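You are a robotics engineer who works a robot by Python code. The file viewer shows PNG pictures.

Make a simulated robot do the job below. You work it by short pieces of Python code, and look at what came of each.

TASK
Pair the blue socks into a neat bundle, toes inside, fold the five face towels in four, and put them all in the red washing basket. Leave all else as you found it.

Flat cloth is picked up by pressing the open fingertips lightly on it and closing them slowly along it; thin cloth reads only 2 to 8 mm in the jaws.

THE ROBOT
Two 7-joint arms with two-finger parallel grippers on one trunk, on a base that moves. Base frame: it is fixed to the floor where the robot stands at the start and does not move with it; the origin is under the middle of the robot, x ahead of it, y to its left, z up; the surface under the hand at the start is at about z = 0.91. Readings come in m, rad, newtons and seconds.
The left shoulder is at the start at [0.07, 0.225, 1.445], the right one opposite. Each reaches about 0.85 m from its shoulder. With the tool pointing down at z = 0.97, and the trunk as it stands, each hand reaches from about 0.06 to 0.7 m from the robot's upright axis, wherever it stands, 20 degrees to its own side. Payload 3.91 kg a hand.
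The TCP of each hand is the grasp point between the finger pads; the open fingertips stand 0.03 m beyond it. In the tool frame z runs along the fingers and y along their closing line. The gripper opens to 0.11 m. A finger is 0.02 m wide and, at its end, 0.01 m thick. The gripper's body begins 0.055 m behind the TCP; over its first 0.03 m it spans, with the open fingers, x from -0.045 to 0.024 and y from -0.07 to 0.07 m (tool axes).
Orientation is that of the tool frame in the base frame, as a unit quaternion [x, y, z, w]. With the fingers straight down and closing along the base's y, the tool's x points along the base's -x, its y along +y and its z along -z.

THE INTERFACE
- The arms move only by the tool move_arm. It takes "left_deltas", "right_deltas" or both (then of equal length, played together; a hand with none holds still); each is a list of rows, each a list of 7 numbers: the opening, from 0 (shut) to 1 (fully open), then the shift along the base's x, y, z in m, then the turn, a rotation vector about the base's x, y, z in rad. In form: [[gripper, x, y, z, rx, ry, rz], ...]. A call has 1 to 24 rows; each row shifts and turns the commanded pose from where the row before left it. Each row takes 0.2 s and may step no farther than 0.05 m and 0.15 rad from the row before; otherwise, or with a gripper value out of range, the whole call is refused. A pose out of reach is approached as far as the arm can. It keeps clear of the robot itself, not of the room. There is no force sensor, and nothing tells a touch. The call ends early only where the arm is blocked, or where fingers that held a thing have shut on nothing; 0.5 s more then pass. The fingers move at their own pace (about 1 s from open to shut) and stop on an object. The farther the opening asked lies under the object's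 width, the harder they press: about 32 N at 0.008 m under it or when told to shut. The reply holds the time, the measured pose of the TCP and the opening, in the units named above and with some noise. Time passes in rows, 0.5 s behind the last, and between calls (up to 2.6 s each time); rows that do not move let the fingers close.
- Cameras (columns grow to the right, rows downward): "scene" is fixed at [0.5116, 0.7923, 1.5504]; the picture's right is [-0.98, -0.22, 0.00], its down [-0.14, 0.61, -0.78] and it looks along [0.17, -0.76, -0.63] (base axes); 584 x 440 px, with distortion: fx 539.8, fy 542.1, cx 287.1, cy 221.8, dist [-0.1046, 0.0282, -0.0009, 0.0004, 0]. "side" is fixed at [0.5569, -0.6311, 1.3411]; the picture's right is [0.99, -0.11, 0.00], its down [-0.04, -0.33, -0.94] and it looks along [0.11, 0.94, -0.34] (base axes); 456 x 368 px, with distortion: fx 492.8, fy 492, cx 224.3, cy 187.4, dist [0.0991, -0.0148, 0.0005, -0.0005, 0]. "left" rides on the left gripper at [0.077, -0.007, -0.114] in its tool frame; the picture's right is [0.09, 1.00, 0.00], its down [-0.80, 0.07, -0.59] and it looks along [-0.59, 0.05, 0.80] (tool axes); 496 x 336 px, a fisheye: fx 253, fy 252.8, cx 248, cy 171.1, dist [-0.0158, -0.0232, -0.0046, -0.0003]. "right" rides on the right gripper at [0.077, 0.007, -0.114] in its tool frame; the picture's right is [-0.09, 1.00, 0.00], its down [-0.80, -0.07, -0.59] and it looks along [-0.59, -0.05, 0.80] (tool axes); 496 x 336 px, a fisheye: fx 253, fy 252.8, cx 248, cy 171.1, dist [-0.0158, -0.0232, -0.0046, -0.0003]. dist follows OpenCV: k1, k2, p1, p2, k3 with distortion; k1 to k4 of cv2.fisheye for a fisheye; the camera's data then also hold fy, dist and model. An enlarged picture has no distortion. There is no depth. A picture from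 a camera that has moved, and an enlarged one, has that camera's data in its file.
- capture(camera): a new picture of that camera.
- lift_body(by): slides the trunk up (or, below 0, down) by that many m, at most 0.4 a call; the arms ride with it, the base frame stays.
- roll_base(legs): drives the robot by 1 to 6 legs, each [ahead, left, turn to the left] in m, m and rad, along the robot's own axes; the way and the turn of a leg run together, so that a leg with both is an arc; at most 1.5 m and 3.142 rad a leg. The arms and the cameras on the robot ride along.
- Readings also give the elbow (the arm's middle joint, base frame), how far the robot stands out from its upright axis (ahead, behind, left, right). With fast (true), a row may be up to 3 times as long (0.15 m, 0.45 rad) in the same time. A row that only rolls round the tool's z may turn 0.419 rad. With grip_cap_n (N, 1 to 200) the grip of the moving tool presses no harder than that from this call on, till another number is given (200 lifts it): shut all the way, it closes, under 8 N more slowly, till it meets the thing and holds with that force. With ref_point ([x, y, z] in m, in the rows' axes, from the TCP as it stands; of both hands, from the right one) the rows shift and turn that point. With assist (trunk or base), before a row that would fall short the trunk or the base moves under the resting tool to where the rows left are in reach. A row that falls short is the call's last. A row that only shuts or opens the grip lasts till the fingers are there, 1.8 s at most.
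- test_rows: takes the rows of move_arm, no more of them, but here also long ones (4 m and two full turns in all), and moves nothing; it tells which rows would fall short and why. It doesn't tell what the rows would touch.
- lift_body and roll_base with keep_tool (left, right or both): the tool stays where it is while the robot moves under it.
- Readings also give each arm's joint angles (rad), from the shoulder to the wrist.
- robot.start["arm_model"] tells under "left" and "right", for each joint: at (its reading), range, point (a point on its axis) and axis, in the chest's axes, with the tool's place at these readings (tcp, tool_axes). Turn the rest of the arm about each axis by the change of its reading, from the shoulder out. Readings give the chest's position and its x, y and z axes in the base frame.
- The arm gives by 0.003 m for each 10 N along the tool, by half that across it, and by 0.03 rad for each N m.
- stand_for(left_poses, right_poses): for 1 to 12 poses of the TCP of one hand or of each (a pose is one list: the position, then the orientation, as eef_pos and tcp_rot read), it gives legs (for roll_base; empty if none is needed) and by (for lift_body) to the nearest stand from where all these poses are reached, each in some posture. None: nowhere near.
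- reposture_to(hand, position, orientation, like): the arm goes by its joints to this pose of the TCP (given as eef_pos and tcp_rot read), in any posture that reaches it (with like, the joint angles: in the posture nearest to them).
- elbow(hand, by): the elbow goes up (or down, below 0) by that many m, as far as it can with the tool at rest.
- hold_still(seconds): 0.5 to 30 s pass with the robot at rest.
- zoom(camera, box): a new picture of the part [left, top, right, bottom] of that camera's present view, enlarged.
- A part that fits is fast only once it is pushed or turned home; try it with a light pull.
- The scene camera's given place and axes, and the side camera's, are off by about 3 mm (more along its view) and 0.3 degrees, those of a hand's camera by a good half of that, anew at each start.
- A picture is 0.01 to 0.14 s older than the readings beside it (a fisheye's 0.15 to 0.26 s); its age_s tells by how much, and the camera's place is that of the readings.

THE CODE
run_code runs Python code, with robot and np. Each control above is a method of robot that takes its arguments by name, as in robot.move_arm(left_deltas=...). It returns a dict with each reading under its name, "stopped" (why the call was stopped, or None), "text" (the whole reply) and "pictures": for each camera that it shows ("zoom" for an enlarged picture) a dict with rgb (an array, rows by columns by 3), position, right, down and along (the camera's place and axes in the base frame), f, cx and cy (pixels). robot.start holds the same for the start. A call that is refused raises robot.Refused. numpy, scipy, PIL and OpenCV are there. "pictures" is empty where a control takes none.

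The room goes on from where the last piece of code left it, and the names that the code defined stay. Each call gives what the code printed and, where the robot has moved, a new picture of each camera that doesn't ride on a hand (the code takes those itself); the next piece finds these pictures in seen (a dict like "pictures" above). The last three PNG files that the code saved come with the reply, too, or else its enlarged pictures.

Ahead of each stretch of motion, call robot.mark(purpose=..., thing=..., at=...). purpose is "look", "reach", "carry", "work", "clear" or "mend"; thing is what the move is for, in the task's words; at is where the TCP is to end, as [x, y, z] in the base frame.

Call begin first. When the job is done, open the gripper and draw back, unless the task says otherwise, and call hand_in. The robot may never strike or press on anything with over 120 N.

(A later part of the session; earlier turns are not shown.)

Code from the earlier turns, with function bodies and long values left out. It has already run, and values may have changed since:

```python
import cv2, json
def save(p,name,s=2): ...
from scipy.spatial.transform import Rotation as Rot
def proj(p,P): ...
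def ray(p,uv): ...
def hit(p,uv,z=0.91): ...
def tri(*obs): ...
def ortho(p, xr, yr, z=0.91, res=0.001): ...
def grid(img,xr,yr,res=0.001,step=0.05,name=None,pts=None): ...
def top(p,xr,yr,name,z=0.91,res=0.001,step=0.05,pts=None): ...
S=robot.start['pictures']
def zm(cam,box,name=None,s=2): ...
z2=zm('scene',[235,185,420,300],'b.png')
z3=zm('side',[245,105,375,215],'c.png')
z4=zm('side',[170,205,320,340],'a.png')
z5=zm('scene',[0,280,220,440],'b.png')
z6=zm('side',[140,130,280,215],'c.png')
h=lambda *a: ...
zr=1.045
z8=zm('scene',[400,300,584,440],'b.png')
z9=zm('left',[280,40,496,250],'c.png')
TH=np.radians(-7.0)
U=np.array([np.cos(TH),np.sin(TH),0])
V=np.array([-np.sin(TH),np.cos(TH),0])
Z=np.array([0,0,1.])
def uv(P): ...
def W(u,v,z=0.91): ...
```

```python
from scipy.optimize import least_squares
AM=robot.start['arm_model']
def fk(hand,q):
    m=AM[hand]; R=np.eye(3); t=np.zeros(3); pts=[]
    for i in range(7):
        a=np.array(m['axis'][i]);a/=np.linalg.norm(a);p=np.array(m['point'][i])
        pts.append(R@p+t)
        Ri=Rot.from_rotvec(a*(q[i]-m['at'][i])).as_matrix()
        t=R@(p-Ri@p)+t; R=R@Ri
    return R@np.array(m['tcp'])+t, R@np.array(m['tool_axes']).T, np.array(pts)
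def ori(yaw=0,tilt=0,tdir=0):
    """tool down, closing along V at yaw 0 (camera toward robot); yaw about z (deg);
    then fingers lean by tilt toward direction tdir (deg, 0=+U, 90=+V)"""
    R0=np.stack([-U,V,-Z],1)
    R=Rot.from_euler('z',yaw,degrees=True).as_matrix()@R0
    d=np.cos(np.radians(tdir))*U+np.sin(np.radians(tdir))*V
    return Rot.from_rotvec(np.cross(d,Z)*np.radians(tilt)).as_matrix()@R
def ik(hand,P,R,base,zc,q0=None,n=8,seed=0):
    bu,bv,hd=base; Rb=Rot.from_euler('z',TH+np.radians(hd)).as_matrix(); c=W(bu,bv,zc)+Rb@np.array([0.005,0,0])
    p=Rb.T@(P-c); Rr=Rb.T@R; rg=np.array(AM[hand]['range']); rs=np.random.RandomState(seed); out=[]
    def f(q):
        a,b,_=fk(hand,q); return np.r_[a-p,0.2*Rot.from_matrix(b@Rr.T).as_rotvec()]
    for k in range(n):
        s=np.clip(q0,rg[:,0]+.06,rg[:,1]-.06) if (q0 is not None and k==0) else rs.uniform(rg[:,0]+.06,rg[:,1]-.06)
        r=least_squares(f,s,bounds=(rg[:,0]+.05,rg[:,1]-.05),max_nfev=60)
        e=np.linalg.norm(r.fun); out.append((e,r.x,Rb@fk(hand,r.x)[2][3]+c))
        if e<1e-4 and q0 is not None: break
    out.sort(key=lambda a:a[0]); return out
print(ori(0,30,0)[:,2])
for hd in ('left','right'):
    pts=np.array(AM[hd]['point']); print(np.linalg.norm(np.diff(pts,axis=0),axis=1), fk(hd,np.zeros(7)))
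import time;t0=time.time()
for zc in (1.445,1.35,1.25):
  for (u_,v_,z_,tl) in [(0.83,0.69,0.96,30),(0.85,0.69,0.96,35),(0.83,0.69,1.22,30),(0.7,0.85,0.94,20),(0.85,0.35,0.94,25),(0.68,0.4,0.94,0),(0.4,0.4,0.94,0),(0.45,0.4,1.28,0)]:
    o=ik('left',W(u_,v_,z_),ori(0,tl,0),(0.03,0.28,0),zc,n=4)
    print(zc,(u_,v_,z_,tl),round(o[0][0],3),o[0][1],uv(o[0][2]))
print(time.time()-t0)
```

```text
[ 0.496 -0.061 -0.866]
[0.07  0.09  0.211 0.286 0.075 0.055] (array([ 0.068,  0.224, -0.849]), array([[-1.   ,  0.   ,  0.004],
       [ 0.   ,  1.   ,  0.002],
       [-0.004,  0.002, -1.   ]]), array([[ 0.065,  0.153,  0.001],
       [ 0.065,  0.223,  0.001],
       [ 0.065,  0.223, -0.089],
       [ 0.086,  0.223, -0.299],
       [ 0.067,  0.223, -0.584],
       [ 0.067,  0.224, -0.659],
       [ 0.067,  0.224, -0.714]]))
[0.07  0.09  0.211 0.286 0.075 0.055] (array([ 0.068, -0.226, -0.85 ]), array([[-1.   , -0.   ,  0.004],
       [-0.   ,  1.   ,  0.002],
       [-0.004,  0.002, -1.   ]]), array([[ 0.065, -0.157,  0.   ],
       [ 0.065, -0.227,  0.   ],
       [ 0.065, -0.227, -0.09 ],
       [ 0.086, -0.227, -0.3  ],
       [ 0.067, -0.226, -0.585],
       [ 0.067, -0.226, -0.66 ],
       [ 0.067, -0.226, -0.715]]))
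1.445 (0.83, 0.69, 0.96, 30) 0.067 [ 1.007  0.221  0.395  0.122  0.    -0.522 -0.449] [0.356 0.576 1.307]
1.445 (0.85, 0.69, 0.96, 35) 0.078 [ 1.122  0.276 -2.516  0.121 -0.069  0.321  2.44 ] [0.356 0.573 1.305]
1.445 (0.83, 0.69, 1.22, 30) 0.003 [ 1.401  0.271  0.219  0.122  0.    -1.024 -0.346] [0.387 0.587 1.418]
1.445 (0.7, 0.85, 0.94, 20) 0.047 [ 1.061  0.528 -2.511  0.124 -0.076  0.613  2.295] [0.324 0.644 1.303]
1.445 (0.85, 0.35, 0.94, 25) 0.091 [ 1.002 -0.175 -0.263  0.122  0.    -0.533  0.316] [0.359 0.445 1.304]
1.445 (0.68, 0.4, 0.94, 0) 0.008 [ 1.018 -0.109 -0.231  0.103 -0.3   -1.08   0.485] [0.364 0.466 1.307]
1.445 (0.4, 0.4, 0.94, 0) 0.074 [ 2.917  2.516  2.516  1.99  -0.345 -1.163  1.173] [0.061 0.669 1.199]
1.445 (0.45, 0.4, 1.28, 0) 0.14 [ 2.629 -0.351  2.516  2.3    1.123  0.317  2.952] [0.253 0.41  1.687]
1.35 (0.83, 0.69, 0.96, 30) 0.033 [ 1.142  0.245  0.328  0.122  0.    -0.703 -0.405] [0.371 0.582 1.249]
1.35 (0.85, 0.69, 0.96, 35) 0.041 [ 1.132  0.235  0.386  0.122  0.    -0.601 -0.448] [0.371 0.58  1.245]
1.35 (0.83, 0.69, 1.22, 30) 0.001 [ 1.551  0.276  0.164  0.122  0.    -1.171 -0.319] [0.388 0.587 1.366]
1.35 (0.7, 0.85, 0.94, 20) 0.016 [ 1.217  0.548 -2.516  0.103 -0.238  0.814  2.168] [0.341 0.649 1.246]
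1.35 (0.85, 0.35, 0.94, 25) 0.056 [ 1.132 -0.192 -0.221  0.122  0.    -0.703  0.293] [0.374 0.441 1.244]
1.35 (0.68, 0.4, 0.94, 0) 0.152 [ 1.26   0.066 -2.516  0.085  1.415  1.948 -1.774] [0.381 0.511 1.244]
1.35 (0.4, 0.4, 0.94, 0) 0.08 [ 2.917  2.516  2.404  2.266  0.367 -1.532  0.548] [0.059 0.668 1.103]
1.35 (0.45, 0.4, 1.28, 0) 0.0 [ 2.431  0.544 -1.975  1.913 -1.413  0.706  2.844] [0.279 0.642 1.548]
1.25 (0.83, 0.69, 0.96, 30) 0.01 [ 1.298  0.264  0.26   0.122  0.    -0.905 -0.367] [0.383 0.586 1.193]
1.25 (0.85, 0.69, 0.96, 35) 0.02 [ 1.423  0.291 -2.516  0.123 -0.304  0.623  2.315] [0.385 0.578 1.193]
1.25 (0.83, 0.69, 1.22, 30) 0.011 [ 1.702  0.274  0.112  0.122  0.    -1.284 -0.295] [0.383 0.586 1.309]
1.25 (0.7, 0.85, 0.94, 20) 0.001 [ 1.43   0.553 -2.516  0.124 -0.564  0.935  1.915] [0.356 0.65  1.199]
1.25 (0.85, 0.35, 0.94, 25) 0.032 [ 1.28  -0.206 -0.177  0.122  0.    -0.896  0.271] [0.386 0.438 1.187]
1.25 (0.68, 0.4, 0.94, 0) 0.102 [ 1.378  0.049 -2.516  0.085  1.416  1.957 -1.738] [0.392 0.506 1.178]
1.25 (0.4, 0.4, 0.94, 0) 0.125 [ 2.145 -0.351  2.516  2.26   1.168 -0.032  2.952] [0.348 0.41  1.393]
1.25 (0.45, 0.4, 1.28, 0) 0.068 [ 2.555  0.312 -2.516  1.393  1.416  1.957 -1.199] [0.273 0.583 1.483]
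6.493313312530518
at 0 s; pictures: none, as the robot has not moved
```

```python
last=robot.start
def show(r):
    global last
    last=r
    s='t=%.1f stop=%s base=%s zc=%.3f'%(r['t'],r['stopped'],np.round(r['robot x, y, heading'],3),r['chest position'][2])
    for hd in ('left','right'):
        s+='\n %s uvz=%s w=%.4f q=%s elb=%s'%(hd[0],np.round(uv(r[hd+'_eef_pos']),4).tolist(),r[hd+'_gripper_width'],np.round(r[hd+'_joint angles'],2).tolist(),np.round(uv(r[hd+'_elbow']),2).tolist())
    print(s); return r
robot.mark(purpose='reach',thing='blue socks',at=W(0.50,0.08,0.94).tolist())
r=show(robot.roll_base(legs=[[0.048,0.284,-0.120]],keep_tool='both'))
print(r['text'])
```

```text
t=1.2 stop=None base=[ 0.002  0.01  -0.01 ] zc=1.445
 l uvz=[0.3747, 0.4155, 1.1616] w=0.1101 q=[-0.66, 2.15, 0.32, 1.99, -1.01, 0.25, 2.34] elb=[0.13, 0.5, 1.57]
 r uvz=[0.5117, -0.0091, 1.0315] w=0.1101 q=[0.25, -0.12, -0.24, 1.52, -0.21, -1.8, 0.47] elb=[0.19, -0.15, 1.16]
t: 1.2
left_eef_pos: [0.4225, 0.3667, 1.1616]
left_tcp_rot: [0.003, 1.0, -0.001, -0.003]
left_gripper_width: 0.1101
left_joint angles: [-0.66, 2.154, 0.323, 1.986, -1.009, 0.253, 2.344]
left_elbow: [0.194, 0.482, 1.568]
right_eef_pos: [0.5068, -0.0714, 1.0315]
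right_tcp_rot: [0.003, 1.0, 0.0, -0.001]
right_gripper_width: 0.1101
right_joint angles: [0.253, -0.115, -0.244, 1.522, -0.209, -1.801, 0.471]
right_elbow: [0.165, -0.175, 1.162]
trunk travel left (down, up): [-0.94, 0.0]
robot x, y, heading: [0.0025, 0.0105, -0.01]
stands out: [0.56, 0.26, 0.55, 0.28]
chest position: [0.0071, 0.0117, 1.4448]
chest axes: [[1.0, -0.0049, -0.0034], [0.0049, 1.0, -0.0003], [0.0034, 0.0003, 1.0]]
cut short: leg 1
at 1 s; pictures: scene, side
```

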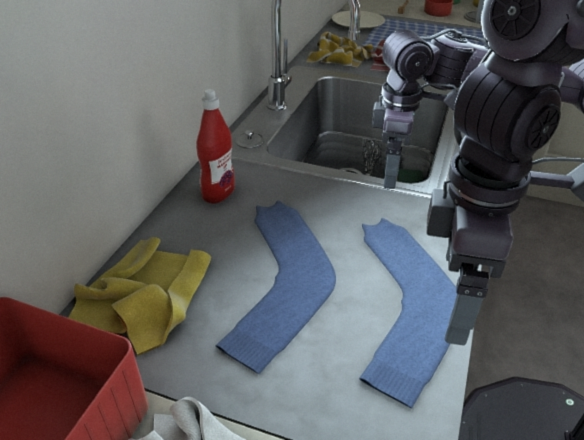

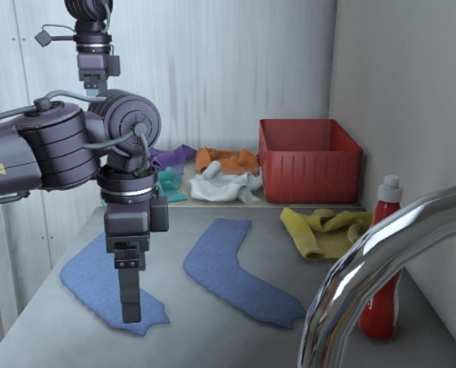

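```python
def leg_to(u_,v_,hd):
    x,y,th=last['robot x, y, heading']; T=W(u_,v_,0); dth=TH+np.radians(hd)-th
    d=Rot.from_euler('z',-(th+dth/2)).apply([T[0]-x,T[1]-y,0])/np.sinc(dth/2/np.pi)
    return [float(d[0]),float(d[1]),float(dth)]
lg=leg_to(0.03,0.28,0); print(lg)
r=show(robot.roll_base(legs=[lg])); print(r['text'][-200:])
print(uv(np.r_[r['robot x, y, heading'][:2],0]))
pl=robot.capture(camera='left')['pictures']['left']; save(pl,'l.png')
pr=robot.capture(camera='right')['pictures']['right']; save(pr,'r.png')
```

```text
[0.04387067924594775, 0.26737598722319494, -0.11217304763960308]
t=3.9 stop=None base=[ 0.065  0.277 -0.119] zc=1.445
 l uvz=[0.4455, 0.6458, 1.1602] w=0.1101 q=[-0.66, 2.15, 0.32, 1.98, -1.01, 0.26, 2.34] elb=[0.22, 0.76, 1.57]
 r uvz=[0.5346, 0.208, 1.0317] w=0.1101 q=[0.26, -0.12, -0.25, 1.52, -0.21, -1.8, 0.47] elb=[0.19, 0.1, 1.16]
ading: [0.0647, 0.2773, -0.119]
stands out: [0.56, 0.26, 0.56, 0.28]
chest position: [0.0686, 0.2802, 1.4448]
chest axes: [[0.9932, -0.1165, -0.0039], [0.1164, 0.9932, -0.0025], [0.0042, 0.0021, 1.0]]
[0.03  0.283 0.   ]
at 4 s; pictures: scene, side, l.png, r.png
```

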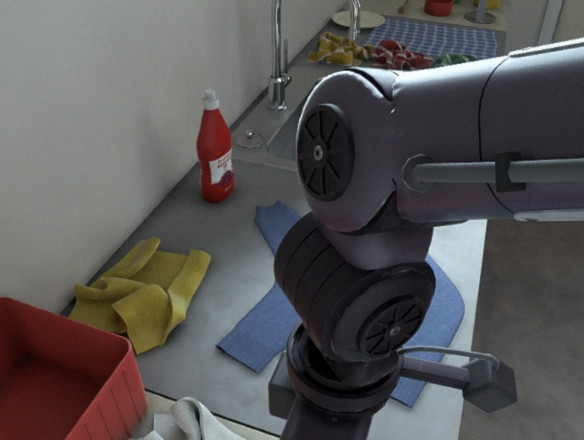

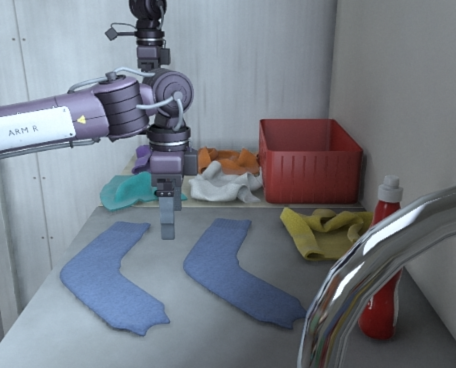

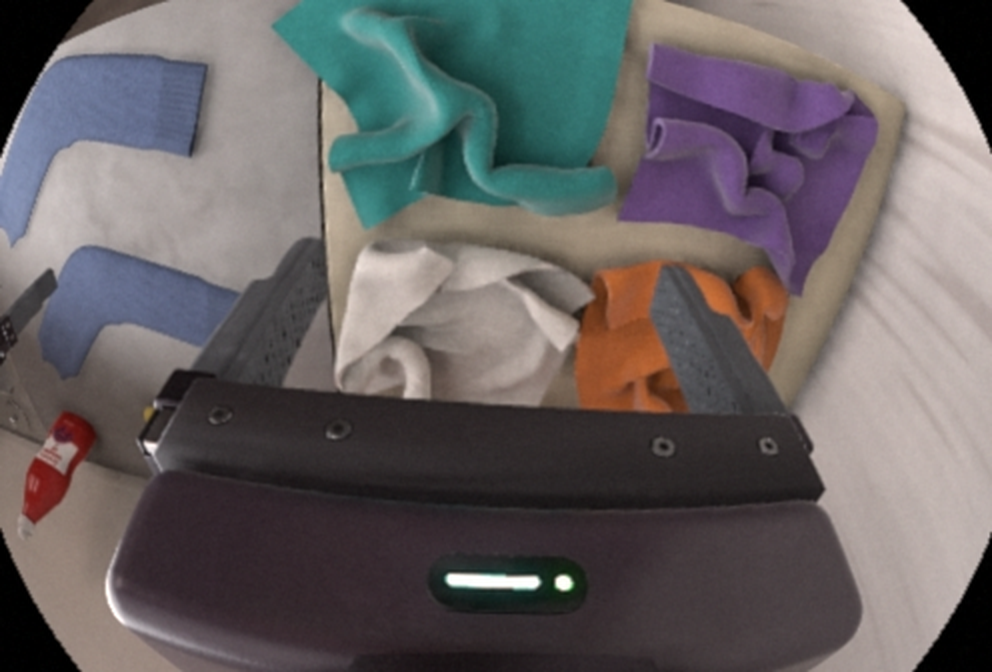

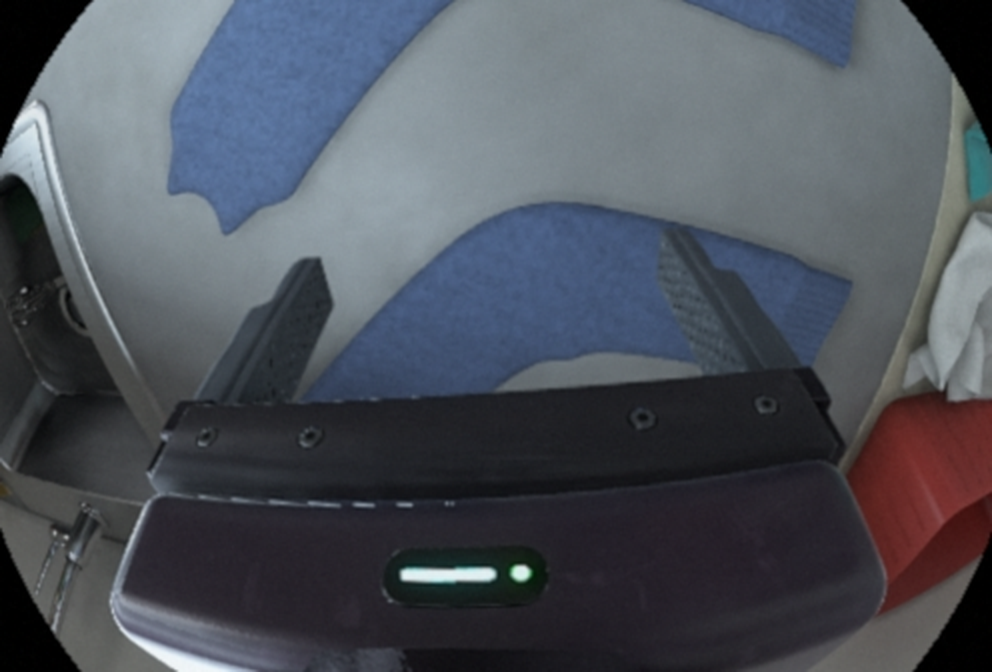

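```python
def ortho(p,ur,vr,z=0.91,res=0.001):
    us=np.arange(ur[1],ur[0],-res); vs=np.arange(vr[1],vr[0],-res)
    A,B=np.meshgrid(us,vs,indexing='ij')
    G=A[...,None]*U+B[...,None]*V+z*Z
    q=proj(p,G).astype(np.float32)
    return cv2.remap(p['rgb'],q[...,0],q[...,1],cv2.INTER_CUBIC,borderValue=0)
def top(p,ur,vr,name,z=0.91,res=0.0006,step=0.05,pts=None):
    return grid(ortho(p,ur,vr,z,res),ur,vr,res,step,name,pts)
def zoomat(cam,P,rad,p=None):
    p=p or robot.capture(camera=cam)['pictures'][cam]
    c=proj(p,P); d=np.linalg.norm(P-p['position']); k=p['f']*rad/d
    H,Wd=p['rgb'].shape[:2]
    box=[max(0,c[0]-k),max(0,c[1]-k),min(Wd,c[0]+k),min(H,c[1]+k)]
    return robot.zoom(camera=cam,box=[int(round(b)) for b in box])['pictures']['zoom']
store={}
store['teal']=zm('left',[125,0,330,130]); store['purple']=zm('left',[300,10,450,155]); store['white']=zm('left',[160,110,305,210]); store['orange']=zm('left',[280,120,405,215])
store['L1']=pl
top(pl,(0.28,0.76),(0.42,1.04),'a.png',z=0.915)
save(store['purple'],'b.png'); 
top(S['scene'],(0.3,0.98),(-0.08,0.55),'c.png',z=0.913,res=0.0007)
```

```text
at 4 s; pictures: a.png, b.png, c.png
```

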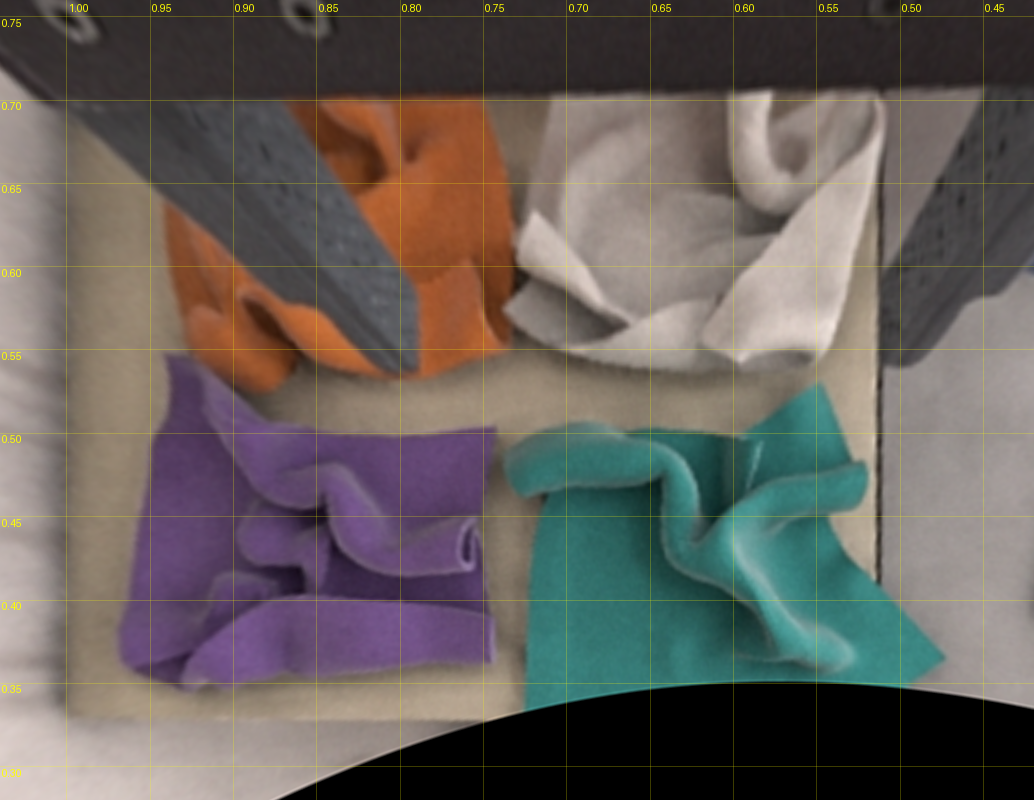

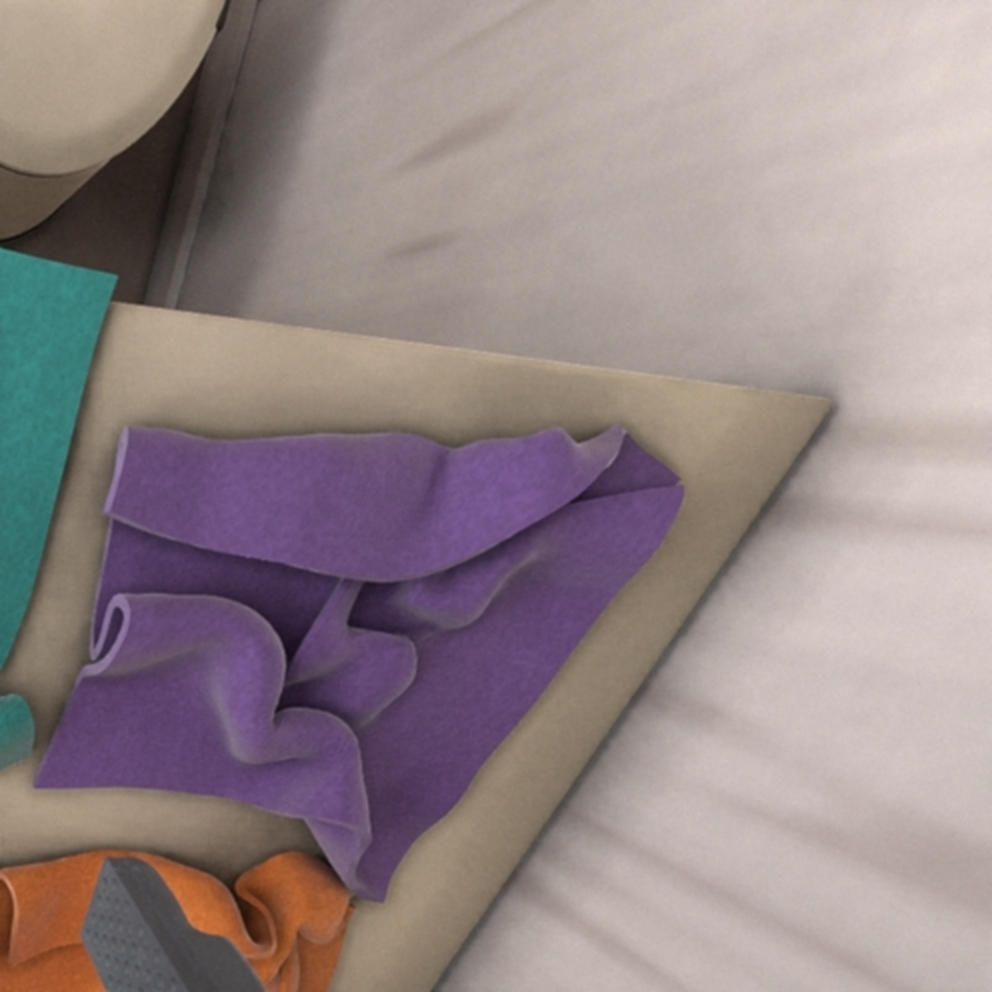

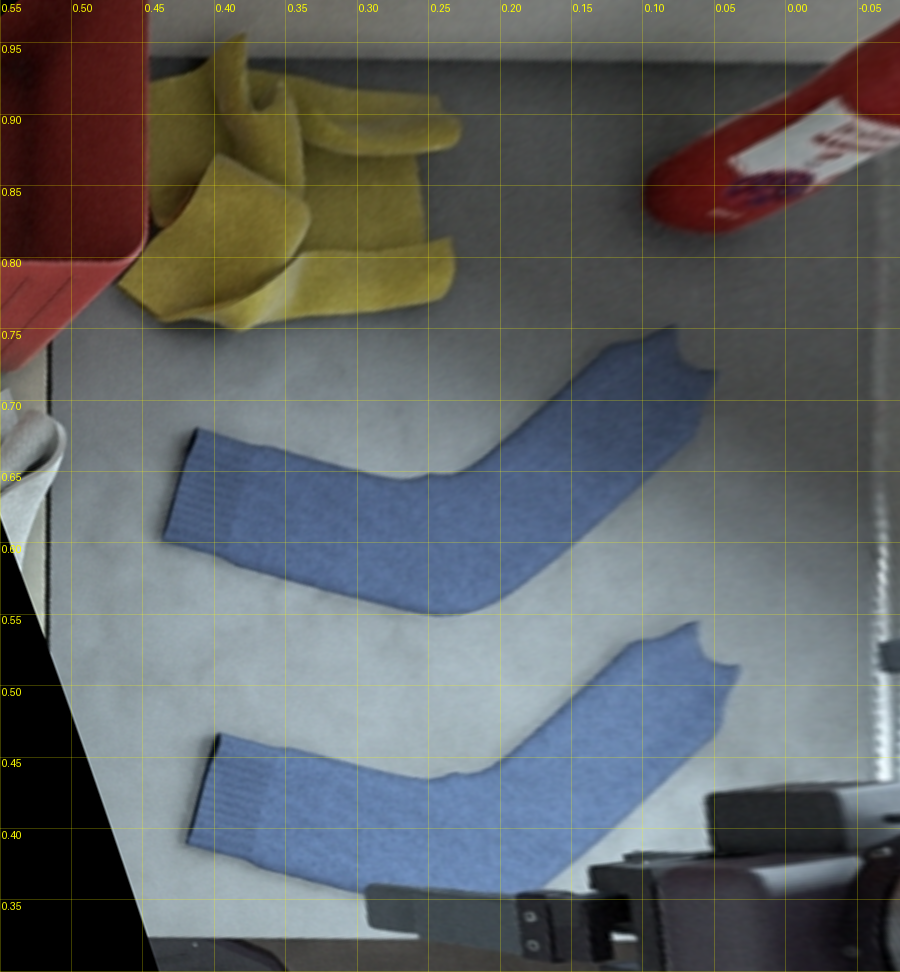

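```python
from scipy.interpolate import PchipInterpolator, CubicSpline
from scipy.spatial.transform import Slerp
HS=('left','right')
cmd={}
def meas(hd,r=None):
    r=r or last; return np.array(r[hd+'_eef_pos'],float),Rot.from_quat(r[hd+'_tcp_rot']).as_matrix()
def sync(hands=HS):
    for hd in hands:
        P,R=meas(hd); g=cmd[hd][2] if hd in cmd else 0.11
        cmd[hd]=(P,R,g)
sync()
def tip(u_,v_,zt,R):
    "TCP position for a fingertip-centre at (u,v,zt)"
    return W(u_,v_,zt)-0.03*R[:,2]
def wp(u_,v_,zt,R,g): return (tip(u_,v_,zt,R),R,g)
def plan(left=None,right=None,vel=0.04,wv=0.12,rows=None,start=None):
    st=start or cmd
    paths={hd:[st[hd]]+list(w) for hd,w in (('left',left),('right',right)) if w}
    n=len(next(iter(paths.values())))-1
    vel=np.broadcast_to(vel,(n,)).astype(float)
    cost=np.zeros(n)
    for hd,p in paths.items():
        assert len(p)==n+1
        for i in range(n):
            cost[i]=max(cost[i],np.linalg.norm(p[i+1][0]-p[i][0])/vel[i],Rot.from_matrix(p[i+1][1]@p[i][1].T).magnitude()/wv,0.5)
    if rows is not None:
        cost=np.array([c if k is None else k for c,k in zip(cost,rows)],float)
    for scale in np.arange(1,3,0.04):
        T=np.r_[0,np.cumsum(cost)]; N=int(np.ceil(T[-1]*scale-1e-6)); ts=np.linspace(0,T[-1],N+1)
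        out={};ok=True;poses={}
        for hd,p in paths.items():
            tips=np.array([uv(a[0]+0.03*a[1][:,2]) for a in p])
            q=PchipInterpolator(T,tips)(ts) if n>1 else tips[0]+np.outer(ts/T[-1],tips[1]-tips[0])
            Rs=Slerp(T,Rot.from_matrix([a[1] for a in p]))(np.clip(ts,0,T[-1]))
            P=q[:,:1]*U+q[:,1:2]*V+q[:,2:]*Z-0.03*Rs.as_matrix()[:,:,2]
            g=np.interp(ts,T,[a[2] for a in p])
            dP=np.diff(P,axis=0); dR=(Rs[1:]*Rs[:-1].inv()).as_rotvec()
            if np.linalg.norm(dP,axis=1).max()>0.0495 or np.linalg.norm(dR,axis=1).max()>0.148: ok=False
            out[hd]=np.c_[np.clip(g[1:]/0.11,0,1),dP,dR]; poses[hd]=(P,Rs.as_matrix(),g)
        if ok: break
    return out,poses
def test(left=None,right=None,**k):
    out,_=plan(left,right,**k); N=len(next(iter(out.values())))
    if N>24:
        m=int(np.ceil(N/24)); o2={}
        for hd,a in out.items():
            rr=[]
            for i in range(0,N,m):
                b=a[i:i+m]; R=Rot.identity()
                for x in b: R=Rot.from_rotvec(x[4:])*R
                rr.append(np.r_[b[-1,0],b[:,1:4].sum(0),R.as_rotvec()])
            o2[hd]=np.array(rr)
        out=o2
    r=robot.test_rows(**{hd+'_deltas':a.tolist() for hd,a in out.items()}); print('N',N,r['text']); return r
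def go(left=None,right=None,extra={},quiet=False,**k):
    global last
    out,poses=plan(left,right,**k); N=len(next(iter(out.values())))
    nc=int(np.ceil(N/24)); bounds=np.linspace(0,N,nc+1).round().astype(int)
    for a,b in zip(bounds[:-1],bounds[1:]):
        r=robot.move_arm(**{hd+'_deltas':o[a:b].tolist() for hd,o in out.items()},**extra); last=r
        for hd in out: cmd[hd]=(poses[hd][0][b],poses[hd][1][b],poses[hd][2][b])
        tail=r['text'].split('chest axes')[-1].split('\n',1)
        tail=tail[1].strip() if len(tail)>1 else ''
        bad=r['stopped'] is not None or any(np.linalg.norm(meas(hd)[0]-cmd[hd][0])>0.015 for hd in out)
        if tail: print('NOTE:',tail)
        if bad:
            show(r); 
            for hd in out: print(hd,'err',(uv(meas(hd)[0])-uv(cmd[hd][0])))
            sync(list(out)); raise RuntimeError('move ended short: %s'%r['stopped'])
    if not quiet: rep()
    return r
def rep():
    print('t=%.1f zc=%.3f'%(last['t'],last['chest position'][2]))
    for hd in HS:
        P,R=meas(hd); e=uv(P)-uv(cmd[hd][0]); 
        print(' %s tip=%s err_mm=%s dR=%.3f w=%.4f q=%s elb=%s'%(hd[0],np.round(uv(P+0.03*R[:,2]),4).tolist(),np.round(e*1000,1).tolist(),Rot.from_matrix(R@cmd[hd][1].T).magnitude(),last[hd+'_gripper_width'],np.round(last[hd+'_joint angles'],2).tolist(),np.round(uv(last[hd+'_elbow']),2).tolist()))
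def cap(c): return robot.capture(camera=c)['pictures'][c]
RL=ori(-15); RR=ori(41)
G1=np.array([0.418,0.369]); G2=np.array([0.492,0.092])
test(left=[wp(*G1,1.07,RL,0.045)],right=[wp(*G2,1.07,RR,0.045)])
test(left=[wp(*G1,1.07,RL,0.045),wp(*G1,0.91,RL,0.045),wp(0.632,0.385,0.91,RL,0.045)],right=[wp(*G2,1.07,RR,0.045),wp(*G2,0.91,RR,0.045),wp(0.699,0.106,0.91,RR,0.045)])
```

```text
N 8 left hand would fall short: row 7, 8 (row 7: joint 1, 2 at its end (1 is at the shoulder); short by 0.034 m and 0.035 rad; another posture of the arm reaches the last pose; with assist the robot looks for a place from which the rows are in reach)
right hand would fall short: row 1, 2, 3, 4, 5, 6, 7, 8 (row 1: the arm would meet the robot's body; short by 0.018 m and 0.087 rad; another posture of the arm reaches the last pose; with assist the robot looks for a place from which the rows are in reach)
N 21 left hand would fall short: row 6, 7, 8, 9, 10, 11, 12, 13, 14, 16, 17, 18, 19, 20, 21 (row 6: joint 1, 2 at its end (1 is at the shoulder); short by 0.015 m and 0.017 rad; another posture of the arm reaches the last pose; with assist the robot looks for a place from which the rows are in reach)
right hand would fall short: row 1, 2, 3, 4, 5, 6, 7, 8, 19, 20, 21 (row 1: the arm would meet the robot's body; short by 0.029 m and 0.07 rad; the last pose is in reach with the trunk moved by -0.05 m; with assist the robot looks for a place from which the rows are in reach)
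at 4 s; pictures: scene, side
```

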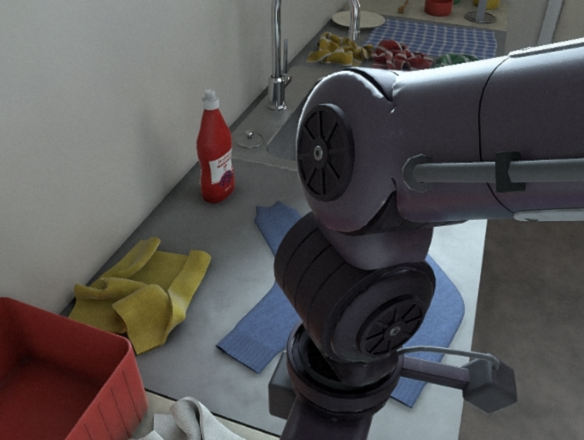

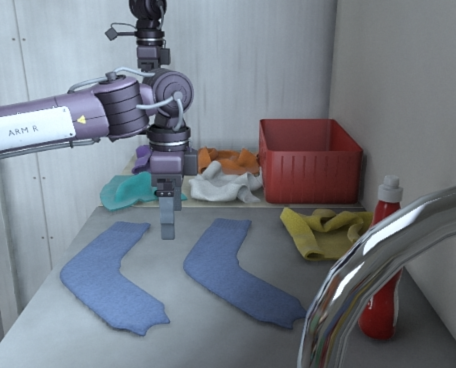

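```python
def fkJ(hand,q):
    m=AM[hand]; R=np.eye(3); t=np.zeros(3); pts=[];ax=[]
    for i in range(7):
        a=m['_a'][i];p=m['_p'][i]
        pts.append(R@p+t); ax.append(R@a)
        th=q[i]-m['at'][i]; K=m['_K'][i]; Ri=np.eye(3)+np.sin(th)*K+(1-np.cos(th))*K@K
        t=R@(p-Ri@p)+t; R=R@Ri
    P=R@m['_t']+t; pts=np.array(pts);ax=np.array(ax)
    J=np.r_[np.cross(ax,P-pts).T,0.2*ax.T]
    return P,R@m['_R'],pts,J
for hd in HS:
    m=AM[hd]; m['_a']=[np.array(a)/np.linalg.norm(a) for a in m['axis']]; m['_p']=np.array(m['point']); m['_t']=np.array(m['tcp'])
    m['_R']=Rot.from_matrix(np.array(m['tool_axes']).T).as_matrix()
    m['_K']=[np.array([[0,-a[2],a[1]],[a[2],0,-a[0]],[-a[1],a[0],0]]) for a in m['_a']]
def ik(hand,P,R,base,zc,q0,it=150):
    bu,bv,hd=base; Rb=Rot.from_euler('z',TH+np.radians(hd)).as_matrix(); c=W(bu,bv,zc)+Rb@np.array([0.005,0,0])
    p=Rb.T@(P-c); Rr=Rb.T@R; rg=np.array(AM[hand]['range']); q=np.array(q0,float); mid=rg.mean(1); hr=(rg[:,1]-rg[:,0])/2
    for k in range(it):
        a,b,pts,J=fkJ(hand,q); e=np.r_[p-a,0.2*cv2.Rodrigues(Rr@b.T)[0].ravel()]
        Jp=J.T@np.linalg.inv(J@J.T+4e-4*np.eye(6)); x=(q-mid)/hr; g=-x**5*np.array([1,1,1,0,1,1,1])
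        dq=Jp@e+(np.eye(7)-np.linalg.pinv(J)@J)@g*(0.15 if k<it-25 else 0)
        dq*=min(1,0.2/(np.abs(dq).max()+1e-9)); q=np.clip(q+dq,rg[:,0]+.03,rg[:,1]-.03)
    marg=np.minimum(q-rg[:,0],rg[:,1]-q)
    return np.linalg.norm(e),q,uv(Rb@pts[3]+c),marg
QL=[0.7,0.8,-0.9,1.5,-0.9,-0.6,0]; QR=[0.7,0.8,0.9,1.5,0.9,-0.6,0]
def chk(hand,u_,v_,zt,R,base=(0.03,0.283,0),zc=1.32,q0=None):
    e,q,el,m=ik(hand,tip(u_,v_,zt,R),R,base,zc,q0 if q0 is not None else (QL if hand=='left' else QR))
    print(hand[0],(u_,v_,zt),'e=%.3f'%e,np.round(q,2),'elb',np.round(el,2),'marg %.2f j%d'%(m.min(),m.argmin()+1)); return q
for zc in (1.445,1.32):
    print(zc)
    qL=chk('left',*G1,1.07 if zc>1.4 else 0.91,RL,zc=zc); qR=chk('right',*G2,1.07 if zc>1.4 else 0.91,RR,zc=zc)
    chk('left',0.632,0.385,0.91,RL,zc=zc); chk('right',0.699,0.106,0.91,RR,zc=zc)
    chk('left',0.5,0.4,1.23,ori(90),zc=zc); chk('left',0.5,0.4,1.23,ori(-90),zc=zc);chk('right',0.5,0.12,1.23,ori(90),zc=zc);chk('right',0.5,0.12,1.23,ori(-90),zc=zc)
    chk('left',0.5,0.4,1.23,ori(-90,45,0),zc=zc);chk('right',0.5,0.12,1.23,ori(90,45,0),zc=zc)
    chk('left',0.38,0.4,0.91,ori(-90),zc=zc);chk('left',0.38,0.4,0.91,ori(-90,35,0),zc=zc);chk('right',0.38,0.12,0.91,ori(90,35,0),zc=zc)
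```

```text
1.445
l (np.float64(0.418), np.float64(0.369), 1.07) e=0.000 [ 1.61  0.52 -1.9   1.95 -1.27 -0.08  2.73] elb [0.37 0.64 1.45] marg 0.20 j5
r (np.float64(0.492), np.float64(0.092), 1.07) e=0.132 [ 2.14 -0.37  2.54  1.91  0.69  0.23  2.87] elb [0.35 0.15 1.59] marg 0.03 j3
l (0.632, 0.385, 0.91) e=0.000 [ 0.87 -0.01 -0.48  0.43 -0.86 -1.09  0.87] elb [0.34 0.49 1.27] marg 0.39 j2
r (0.699, 0.106, 0.91) e=0.143 [ 1.18 -0.08  2.54  0.13  0.16  1.01  2.68] elb [0.37 0.07 1.32] marg 0.03 j3
l (0.5, 0.4, 1.23) e=0.000 [ 2.17  0.48 -2.09  1.81 -1.23  0.46 -1.87] elb [0.33 0.63 1.59] marg 0.24 j5
l (0.5, 0.4, 1.23) e=0.000 [ 2.16  0.49 -2.08  1.81 -1.25  0.45  1.27] elb [0.33 0.63 1.59] marg 0.22 j5
r (0.5, 0.12, 1.23) e=0.129 [ 2.57 -0.37  2.54  1.97  0.9   0.56  2.11] elb [0.27 0.15 1.68] marg 0.03 j3
r (0.5, 0.12, 1.23) e=0.129 [ 2.57 -0.37  2.54  1.97  0.9   0.56 -1.03] elb [0.27 0.15 1.68] marg 0.03 j3
l (0.5, 0.4, 1.23) e=0.000 [ 2.12  0.57 -2.06  2.38 -1.26 -0.58  1.77] elb [0.33 0.65 1.58] marg 0.14 j4
r (0.5, 0.12, 1.23) e=0.212 [ 0.18 -0.37 -0.43  2.39  1.44 -0.63  2.53] elb [0.17 0.17 1.18] marg 0.03 j2
l (0.38, 0.4, 0.91) e=0.000 [ 1.    0.62 -1.71  1.73 -1.15 -0.53  1.03] elb [0.31 0.66 1.31] marg 0.32 j5
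l (0.38, 0.4, 0.91) e=0.000 [ 0.06  0.74 -1.32  1.93  0.72 -0.98 -0.83] elb [0.12 0.69 1.21] marg 0.58 j4
r (0.38, 0.12, 0.91) e=0.273 [-0.6  -0.37  0.19  2.07  0.24 -0.75  2.97] elb [-0.04  0.16  1.2 ] marg 0.03 j7
1.32
l (np.float64(0.418), np.float64(0.369), 0.91) e=0.000 [ 1.48  0.52 -1.86  1.89 -1.27 -0.18  2.67] elb [0.37 0.64 1.29] marg 0.20 j5
r (np.float64(0.492), np.float64(0.092), 0.91) e=0.132 [ 2.04 -0.37  2.54  1.86  0.66  0.18  2.88] elb [0.36 0.15 1.43] marg 0.03 j3
l (0.632, 0.385, 0.91) e=0.000 [ 0.66 -0.15  0.02  1.03 -0.79 -1.75  0.6 ] elb [0.3  0.46 1.1 ] marg 0.25 j2
r (0.699, 0.106, 0.91) e=0.098 [ 1.59 -0.14  2.54  0.59  0.67  0.91  2.97] elb [0.4  0.09 1.31] marg 0.03 j3
l (0.5, 0.4, 1.23) e=0.000 [ 2.5   0.39 -2.18  1.71 -1.28  0.81 -1.97] elb [0.28 0.6  1.54] marg 0.18 j5
l (0.5, 0.4, 1.23) e=0.000 [ 2.49  0.39 -2.16  1.71 -1.3   0.8   1.17] elb [0.28 0.61 1.54] marg 0.16 j5
r (0.5, 0.12, 1.23) e=0.088 [ 2.77 -0.37  2.54  1.81  1.17  0.84  2.3 ] elb [0.22 0.15 1.58] marg 0.03 j3
r (0.5, 0.12, 1.23) e=0.088 [ 2.77 -0.37  2.54  1.81  1.17  0.84 -0.84] elb [0.22 0.15 1.58] marg 0.03 j3
l (0.5, 0.4, 1.23) e=0.000 [ 2.47  0.66 -1.92  2.37 -1.31 -0.13  1.68] elb [0.26 0.67 1.51] marg 0.14 j4
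r (0.5, 0.12, 1.23) e=0.199 [ 2.94 -0.37  2.54  2.48  0.66 -0.12  1.98] elb [0.17 0.15 1.59] marg 0.03 j1
l (0.38, 0.4, 0.91) e=0.000 [ 1.54  0.62 -1.98  2.07 -1.2  -0.21  1.41] elb [0.35 0.67 1.31] marg 0.26 j5
l (0.38, 0.4, 0.91) e=0.000 [ 0.7   0.95 -1.54  2.34 -0.58 -1.35  0.55] elb [0.22 0.74 1.18] marg 0.18 j4
r (0.38, 0.12, 0.91) e=0.200 [-0.86 -0.37 -0.24  2.39  0.52 -0.84  2.97] elb [-0.1   0.17  1.12] marg 0.03 j7
at 4 s; pictures: none, as the robot has not moved
```

```python
QL=QR=[1.0,0.6,-1.3,1.5,-1.0,-0.6,0]
RL=ori(165); RR=ori(221)
for zc in (1.445,1.33):
    print(zc)
    a=chk('left',*G1.tolist(),1.06 if zc>1.4 else 0.91,RL,zc=zc); b=chk('right',*G2.tolist(),1.06 if zc>1.4 else 0.91,RR,zc=zc)
    if zc>1.4: qL,qR=a,b
    chk('left',0.632,0.385,0.91,RL,zc=zc); chk('right',0.699,0.106,0.91,RR,zc=zc)
    chk('left',0.55,0.385,1.06,RL,zc=zc); chk('right',0.62,0.106,1.06,RR,zc=zc)
```

```text
1.445
l (0.418, 0.369, 1.06) e=0.000 [ 1.66  0.49 -1.99  1.95 -1.19 -0.06 -0.4 ] elb [0.37 0.63 1.46] marg 0.28 j5
r (0.492, 0.092, 1.06) e=0.000 [ 1.62  0.72 -1.95  1.75 -1.23 -0.02 -1.26] elb [ 0.34 -0.13  1.45] marg 0.24 j5
l (0.632, 0.385, 0.91) e=0.000 [ 1.21 -0.16 -2.33  0.28 -0.96  0.51 -1.09] elb [0.37 0.44 1.33] marg 0.24 j3
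r (0.699, 0.106, 0.91) e=0.160 [ 1.2  -0.07 -2.54  0.14 -0.19  1.02 -0.83] elb [0.37 0.09 1.32] marg 0.03 j3
l (0.55, 0.385, 1.06) e=0.000 [ 1.62  0.37 -1.96  1.42 -1.21  0.1  -0.78] elb [0.39 0.6  1.45] marg 0.26 j5
r (0.62, 0.106, 1.06) e=0.000 [ 1.58  0.37 -1.96  1.08 -1.23  0.19 -1.55] elb [ 0.39 -0.04  1.44] marg 0.23 j5
1.33
l (0.418, 0.369, 0.91) e=0.000 [ 1.53  0.49 -1.96  1.88 -1.19 -0.15 -0.46] elb [0.37 0.63 1.31] marg 0.28 j5
r (0.492, 0.092, 0.91) e=0.000 [ 1.5   0.71 -1.9   1.69 -1.21 -0.1  -1.32] elb [ 0.34 -0.13  1.31] marg 0.26 j5
l (0.632, 0.385, 0.91) e=0.000 [ 1.45  0.13 -1.89  0.79 -1.25  0.15 -1.13] elb [0.4  0.53 1.29] marg 0.22 j5
r (0.699, 0.106, 0.91) e=0.031 [ 1.43 -0.08 -2.54  0.3  -0.92  0.88 -1.5 ] elb [0.39 0.09 1.27] marg 0.03 j3
l (0.55, 0.385, 1.06) e=0.000 [ 1.96  0.37 -2.07  1.55 -1.23  0.37 -0.68] elb [0.37 0.6  1.43] marg 0.24 j5
r (0.62, 0.106, 1.06) e=0.000 [ 1.9   0.37 -2.12  1.22 -1.28  0.43 -1.46] elb [ 0.37 -0.04  1.41] marg 0.19 j5
at 4 s; pictures: none, as the robot has not moved
```

```python
def family(hand,u_,v_,zt,R,base=(0.03,0.283,0),zc=1.36,j3s=(0,-0.4,-0.8,-1.2,-1.6,-2.0),pr=True):
    P=tip(u_,v_,zt,R); bu,bv,hd=base; Rb=Rot.from_euler('z',TH+np.radians(hd)).as_matrix(); c=W(bu,bv,zc)+Rb@np.array([0.005,0,0])
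    p=Rb.T@(P-c); Rr=Rb.T@R; rg=np.array(AM[hand]['range']); res=[]
    for j3 in j3s:
        best=None
        for j7 in (-1.5,1.5):
            q=np.array([0.8,0.3,j3,1.2,np.sin(j3),-1.3*np.cos(j3),j7])
            for k in range(60):
                a,b,pts,J=fkJ(hand,q); e=np.r_[p-a,0.2*cv2.Rodrigues(Rr@b.T)[0].ravel()]; J[:,2]=0
                dq=J.T@np.linalg.solve(J@J.T+2e-4*np.eye(6),e); dq*=min(1,0.3/(np.abs(dq).max()+1e-9)); q=q+dq; q[3]=max(q[3],0.1)
                if np.linalg.norm(e)<2e-4: break
            q[6]=(q[6]+np.pi)%(2*np.pi)-np.pi
            if best is None or np.linalg.norm(e)<best[0]: best=(np.linalg.norm(e),q.copy(),uv(Rb@pts[3]+c))
            if best[0]<1e-3: break
        e,q,el=best; m=np.minimum(q-rg[:,0],rg[:,1]-q); res.append((e,q,el,m))
        if pr: print('  ',hand[0],'e=%.3f'%e,np.round(q,2),np.round(el,2),'marg %.2f j%d'%(m.min(),m.argmin()+1))
    return res
for a in [('right',*G2,1.03,RR,1.445),('right',*G2,0.91,RR,1.37),('right',0.699,0.106,0.91,RR,1.37),('right',0.62,0.106,1.05,RR,1.37),('left',*G1,1.03,RL,1.445),('left',*G1,0.91,RL,1.37),('left',0.632,0.385,0.91,RL,1.37),('left',0.55,0.385,1.05,RL,1.37)]:
    print(a[:4],a[5]); family(*a[:5],zc=a[5])
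```

```text
('right', np.float64(0.492), np.float64(0.092), 1.03) 1.445
   r e=0.000 [ 0.56 -0.19  0.    1.31 -3.62 -1.22 -0.16] [0.28 0.11 1.21] marg -2.15 j5
   r e=0.000 [ 0.6   0.33 -0.4   1.45 -2.17 -0.97 -1.42] [ 0.28 -0.03  1.22] marg -0.70 j5
   r e=0.000 [ 0.76  0.58 -0.8   1.55 -1.81 -0.65 -1.5 ] [ 0.29 -0.1   1.27] marg -0.34 j5
   r e=0.000 [ 1.01  0.71 -1.2   1.61 -1.58 -0.41 -1.46] [ 0.31 -0.13  1.32] marg -0.11 j5
   r e=0.000 [ 1.3   0.74 -1.6   1.66 -1.38 -0.22 -1.38] [ 0.33 -0.13  1.38] marg 0.09 j5
   r e=0.000 [ 1.58  0.69 -2.    1.71 -1.16 -0.04 -1.28] [ 0.34 -0.12  1.44] marg 0.31 j5
('right', np.float64(0.492), np.float64(0.092), 0.91) 1.37
   r e=0.000 [ 0.06 -0.06  0.    1.72 -0.28 -1.79  2.7 ] [0.14 0.07 1.07] marg 0.21 j6
   r e=0.000 [ 0.52  0.34 -0.4   1.38 -1.95 -1.05 -1.64] [ 0.26 -0.04  1.13] marg -0.49 j5
   r e=0.000 [ 0.68  0.56 -0.8   1.47 -1.68 -0.73 -1.63] [ 0.28 -0.09  1.18] marg -0.21 j5
   r e=0.000 [ 0.92  0.68 -1.2   1.53 -1.48 -0.48 -1.56] [ 0.3  -0.12  1.23] marg -0.01 j5
   r e=0.000 [ 1.2   0.71 -1.6   1.57 -1.29 -0.28 -1.46] [ 0.32 -0.13  1.28] marg 0.17 j5
   r e=0.000 [ 1.47  0.66 -2.    1.62 -1.09 -0.1  -1.33] [ 0.35 -0.11  1.34] marg 0.38 j5
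('right', 0.699, 0.106, 0.91) 1.37
   r e=0.000 [ 0.95 -0.13  0.    0.44  0.41 -1.38  2.13] [0.35 0.09 1.21] marg 0.27 j2
   r e=0.060 [ 0.79 -0.1  -0.4   0.72  0.79 -1.55  1.98] [0.32 0.07 1.16] marg 0.31 j2
   r e=0.151 [ 1.34 -0.1  -0.8   0.1  -1.04 -0.67 -2.7 ] [0.39 0.1  1.32] marg 0.07 j4
   r e=0.124 [ 1.31 -0.12 -1.2   0.1  -1.17 -0.32 -2.46] [0.39 0.11 1.3 ] marg 0.07 j4
   r e=0.052 [ 1.29  0.07 -1.6   0.29 -1.21 -0.04 -2.07] [0.39 0.1  1.29] marg 0.26 j4
   r e=0.023 [ 1.37  0.08 -2.    0.44 -1.11  0.3  -1.8 ] [0.39 0.09 1.29] marg 0.36 j5
('right', 0.62, 0.106, 1.05) 1.37
   r e=0.000 [ 1.23  0.    0.    0.33 -2.39 -1.57 -1.47] [0.39 0.06 1.29] marg -0.92 j5
   r e=0.000 [ 1.13  0.15 -0.4   0.73 -2.07 -1.09 -1.69] [0.38 0.02 1.26] marg -0.60 j5
   r e=0.000 [ 1.2   0.3  -0.8   0.88 -1.86 -0.69 -1.74] [ 0.38 -0.02  1.28] marg -0.39 j5
   r e=0.000 [ 1.35  0.39 -1.2   0.98 -1.69 -0.33 -1.72] [ 0.38 -0.04  1.31] marg -0.23 j5
   r e=0.000 [ 1.53  0.43 -1.6   1.07 -1.52 -0.01 -1.64] [ 0.38 -0.05  1.36] marg -0.05 j5
   r e=0.000 [ 1.74  0.39 -2.    1.17 -1.3   0.29 -1.51] [ 0.38 -0.04  1.41] marg 0.17 j5
('left', np.float64(0.418), np.float64(0.369), 1.03) 1.445
   l e=0.000 [-0.08 -0.38  0.    1.92 -1.   -2.03 -2.48] [0.1  0.39 1.17] marg -0.02 j6
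   l e=0.000 [ 0.43 -0.11 -0.4   1.55 -2.96 -1.14 -0.02] [0.24 0.47 1.18] marg -1.50 j5
   l e=0.000 [ 0.63  0.32 -0.8   1.71 -2.08 -0.81 -0.59] [0.28 0.59 1.22] marg -0.61 j5
   l e=0.000 [ 0.92  0.5  -1.2   1.79 -1.72 -0.54 -0.61] [0.32 0.63 1.29] marg -0.26 j5
   l e=0.000 [ 1.24  0.55 -1.6   1.84 -1.45 -0.32 -0.55] [0.35 0.64 1.36] marg 0.02 j5
   l e=0.000 [ 1.57  0.48 -2.    1.89 -1.16 -0.13 -0.44] [0.37 0.63 1.44] marg 0.31 j5
('left', np.float64(0.418), np.float64(0.369), 0.91) 1.37
   l e=0.000 [-0.08 -0.3   0.    1.8  -1.11 -1.9  -2.34] [0.1  0.42 1.08] marg 0.10 j2
   l e=0.000 [ 0.39 -0.05 -0.4   1.43 -2.71 -1.31 -0.29] [0.23 0.48 1.1 ] marg -1.24 j5
   l e=0.000 [ 0.55  0.33 -0.8   1.62 -1.92 -0.92 -0.76] [0.26 0.59 1.13] marg -0.45 j5
   l e=0.000 [ 0.82  0.49 -1.2   1.69 -1.62 -0.64 -0.74] [0.31 0.63 1.19] marg -0.15 j5
   l e=0.000 [ 1.13  0.53 -1.6   1.75 -1.38 -0.41 -0.65] [0.34 0.64 1.26] marg 0.09 j5
   l e=0.000 [ 1.45  0.46 -2.    1.8  -1.12 -0.21 -0.52] [0.37 0.62 1.33] marg 0.35 j5
('left', 0.632, 0.385, 0.91) 1.37
   l e=0.000 [ 0.81 -0.34  0.    0.64  1.22 -1.33  1.92] [0.32 0.41 1.19] marg 0.06 j2
   l e=0.000 [ 0.91  0.02 -0.4   0.59 -1.27 -1.23 -1.91] [0.35 0.51 1.2 ] marg 0.19 j5
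   l e=0.000 [ 1.05  0.06 -0.8   0.51 -1.35 -0.84 -1.7 ] [0.37 0.51 1.24] marg 0.11 j5
   l e=0.000 [ 1.17  0.08 -1.2   0.51 -1.35 -0.47 -1.53] [0.38 0.51 1.26] marg 0.11 j5
   l e=0.000 [ 1.28  0.08 -1.6   0.57 -1.3  -0.11 -1.35] [0.39 0.51 1.28] marg 0.17 j5
   l e=0.000 [ 1.4   0.07 -2.    0.69 -1.15  0.22 -1.12] [0.39 0.51 1.31] marg 0.32 j5
('left', 0.55, 0.385, 1.05) 1.37
   l e=0.000 [ 0.91 -0.37  0.    1.02 -3.68 -1.12  0.53] [0.33 0.4  1.21] marg -2.21 j5
   l e=0.000 [ 0.96  0.01 -0.4   1.08 -2.45 -1.03 -0.66] [0.36 0.5  1.21] marg -0.98 j5
   l e=0.000 [ 1.07  0.25 -0.8   1.25 -2.03 -0.65 -0.88] [0.36 0.57 1.24] marg -0.56 j5
   l e=0.000 [ 1.28  0.39 -1.2   1.35 -1.76 -0.32 -0.9 ] [0.37 0.6  1.3 ] marg -0.29 j5
   l e=0.000 [ 1.53  0.44 -1.6   1.43 -1.52 -0.03 -0.84] [0.38 0.61 1.36] marg -0.05 j5
   l e=0.000 [ 1.8   0.39 -2.    1.51 -1.24  0.23 -0.72] [0.38 0.6  1.43] marg 0.22 j5
at 4 s; pictures: none, as the robot has not moved
```

```python
QL=QR=[1.5,0.6,-1.9,1.6,-1.2,-0.1,0]
RL=ori(165); RR=ori(221); RRt=ori(221,11,41)
qL=chk('left',*G1.tolist(),1.09,RL,zc=1.445); qR=chk('right',*G2.tolist(),1.09,RR,zc=1.445)
chk('right',0.699,0.106,0.91,RRt,zc=1.33);chk('right',0.715,0.075,0.91,RRt,zc=1.33)
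def jpath(hd,q1):
    q0=np.array(last[hd+'_joint angles']); C=np.array(last['chest position']); Rb=Rot.from_euler('z',last['robot x, y, heading'][2]).as_matrix()
    for s in np.linspace(0,1,9):
        P,R,pts,_=fkJ(hd,q0+s*(q1-q0)); print('  ',uv(Rb@(P+0.03*R[:,2])+C),'zaxis',uv(Rb@R[:,2]).round(2),'wrist',uv(Rb@pts[4]+C).round(2),'elb',uv(Rb@pts[3]+C).round(2))
jpath('right',qR); print(); jpath('left',qL)
```

```text
l (0.418, 0.369, 1.09) e=0.000 [ 1.77  0.49 -2.01  2.   -1.18  0.02 -0.35] elb [0.37 0.63 1.49] marg 0.28 j5
r (0.492, 0.092, 1.09) e=0.000 [ 1.73  0.72 -1.99  1.8  -1.24  0.05 -1.23] elb [ 0.34 -0.13  1.48] marg 0.22 j5
r (0.699, 0.106, 0.91) e=0.000 [ 1.4   0.26 -1.78  0.64 -1.1   0.15 -1.85] elb [ 0.39 -0.    1.28] marg 0.36 j5
r (0.715, 0.075, 0.91) e=0.000 [ 1.4   0.19 -1.89  0.42 -1.08  0.32 -1.94] elb [0.39 0.02 1.27] marg 0.38 j5
   [0.532 0.206 1.005] zaxis [ 0.01  0.   -1.  ] wrist [0.47 0.17 1.21] elb [0.19 0.1  1.16]
   [0.622 0.256 1.092] zaxis [ 0.42  0.01 -0.91] wrist [0.48 0.2  1.27] elb [0.24 0.07 1.18]
   [0.659 0.32  1.169] zaxis [ 0.67  0.13 -0.73] wrist [0.49 0.22 1.32] elb [0.29 0.04 1.21]
   [0.654 0.376 1.207] zaxis [ 0.73  0.3  -0.61] wrist [0.48 0.23 1.35] elb [0.32 0.02 1.25]
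   [0.627 0.4   1.201] zaxis [ 0.67  0.43 -0.6 ] wrist [0.48 0.23 1.36] elb [ 0.35 -0.01  1.29]
   [0.597 0.377 1.164] zaxis [ 0.54  0.45 -0.71] wrist [0.48 0.22 1.37] elb [ 0.36 -0.04  1.34]
   [0.569 0.308 1.12 ] zaxis [ 0.39  0.35 -0.85] wrist [0.48 0.19 1.37] elb [ 0.37 -0.07  1.39]
   [0.537 0.206 1.092] zaxis [ 0.22  0.17 -0.96] wrist [0.49 0.15 1.38] elb [ 0.36 -0.1   1.44]
   [0.492 0.097 1.09 ] zaxis [-0. -0. -1.] wrist [0.49 0.1  1.38] elb [ 0.34 -0.12  1.48]

   [0.443 0.644 1.135] zaxis [-0. -0. -1.] wrist [0.43 0.63 1.43] elb [0.22 0.76 1.57]
   [0.421 0.688 1.131] zaxis [ 0.05 -0.08 -1.  ] wrist [0.4  0.7  1.42] elb [0.15 0.79 1.54]
   [0.405 0.672 1.104] zaxis [ 0.08 -0.22 -0.97] wrist [0.37 0.72 1.39] elb [0.12 0.81 1.49]
   [0.406 0.604 1.078] zaxis [ 0.09 -0.38 -0.92] wrist [0.38 0.71 1.35] elb [0.12 0.81 1.43]
   [0.414 0.509 1.07 ] zaxis [ 0.04 -0.51 -0.86] wrist [0.4  0.65 1.33] elb [0.16 0.8  1.38]
   [0.413 0.416 1.079] zaxis [-0.05 -0.56 -0.83] wrist [0.42 0.57 1.33] elb [0.22 0.77 1.35]
   [0.4   0.352 1.088] zaxis [-0.13 -0.48 -0.87] wrist [0.43 0.49 1.35] elb [0.28 0.73 1.37]
   [0.393 0.336 1.088] zaxis [-0.13 -0.29 -0.95] wrist [0.43 0.42 1.37] elb [0.34 0.69 1.42]
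   [0.417 0.374 1.09 ] zaxis [-0.  0. -1.] wrist [0.42 0.37 1.38] elb [0.37 0.63 1.49]
at 4 s; pictures: none, as the robot has not moved
```

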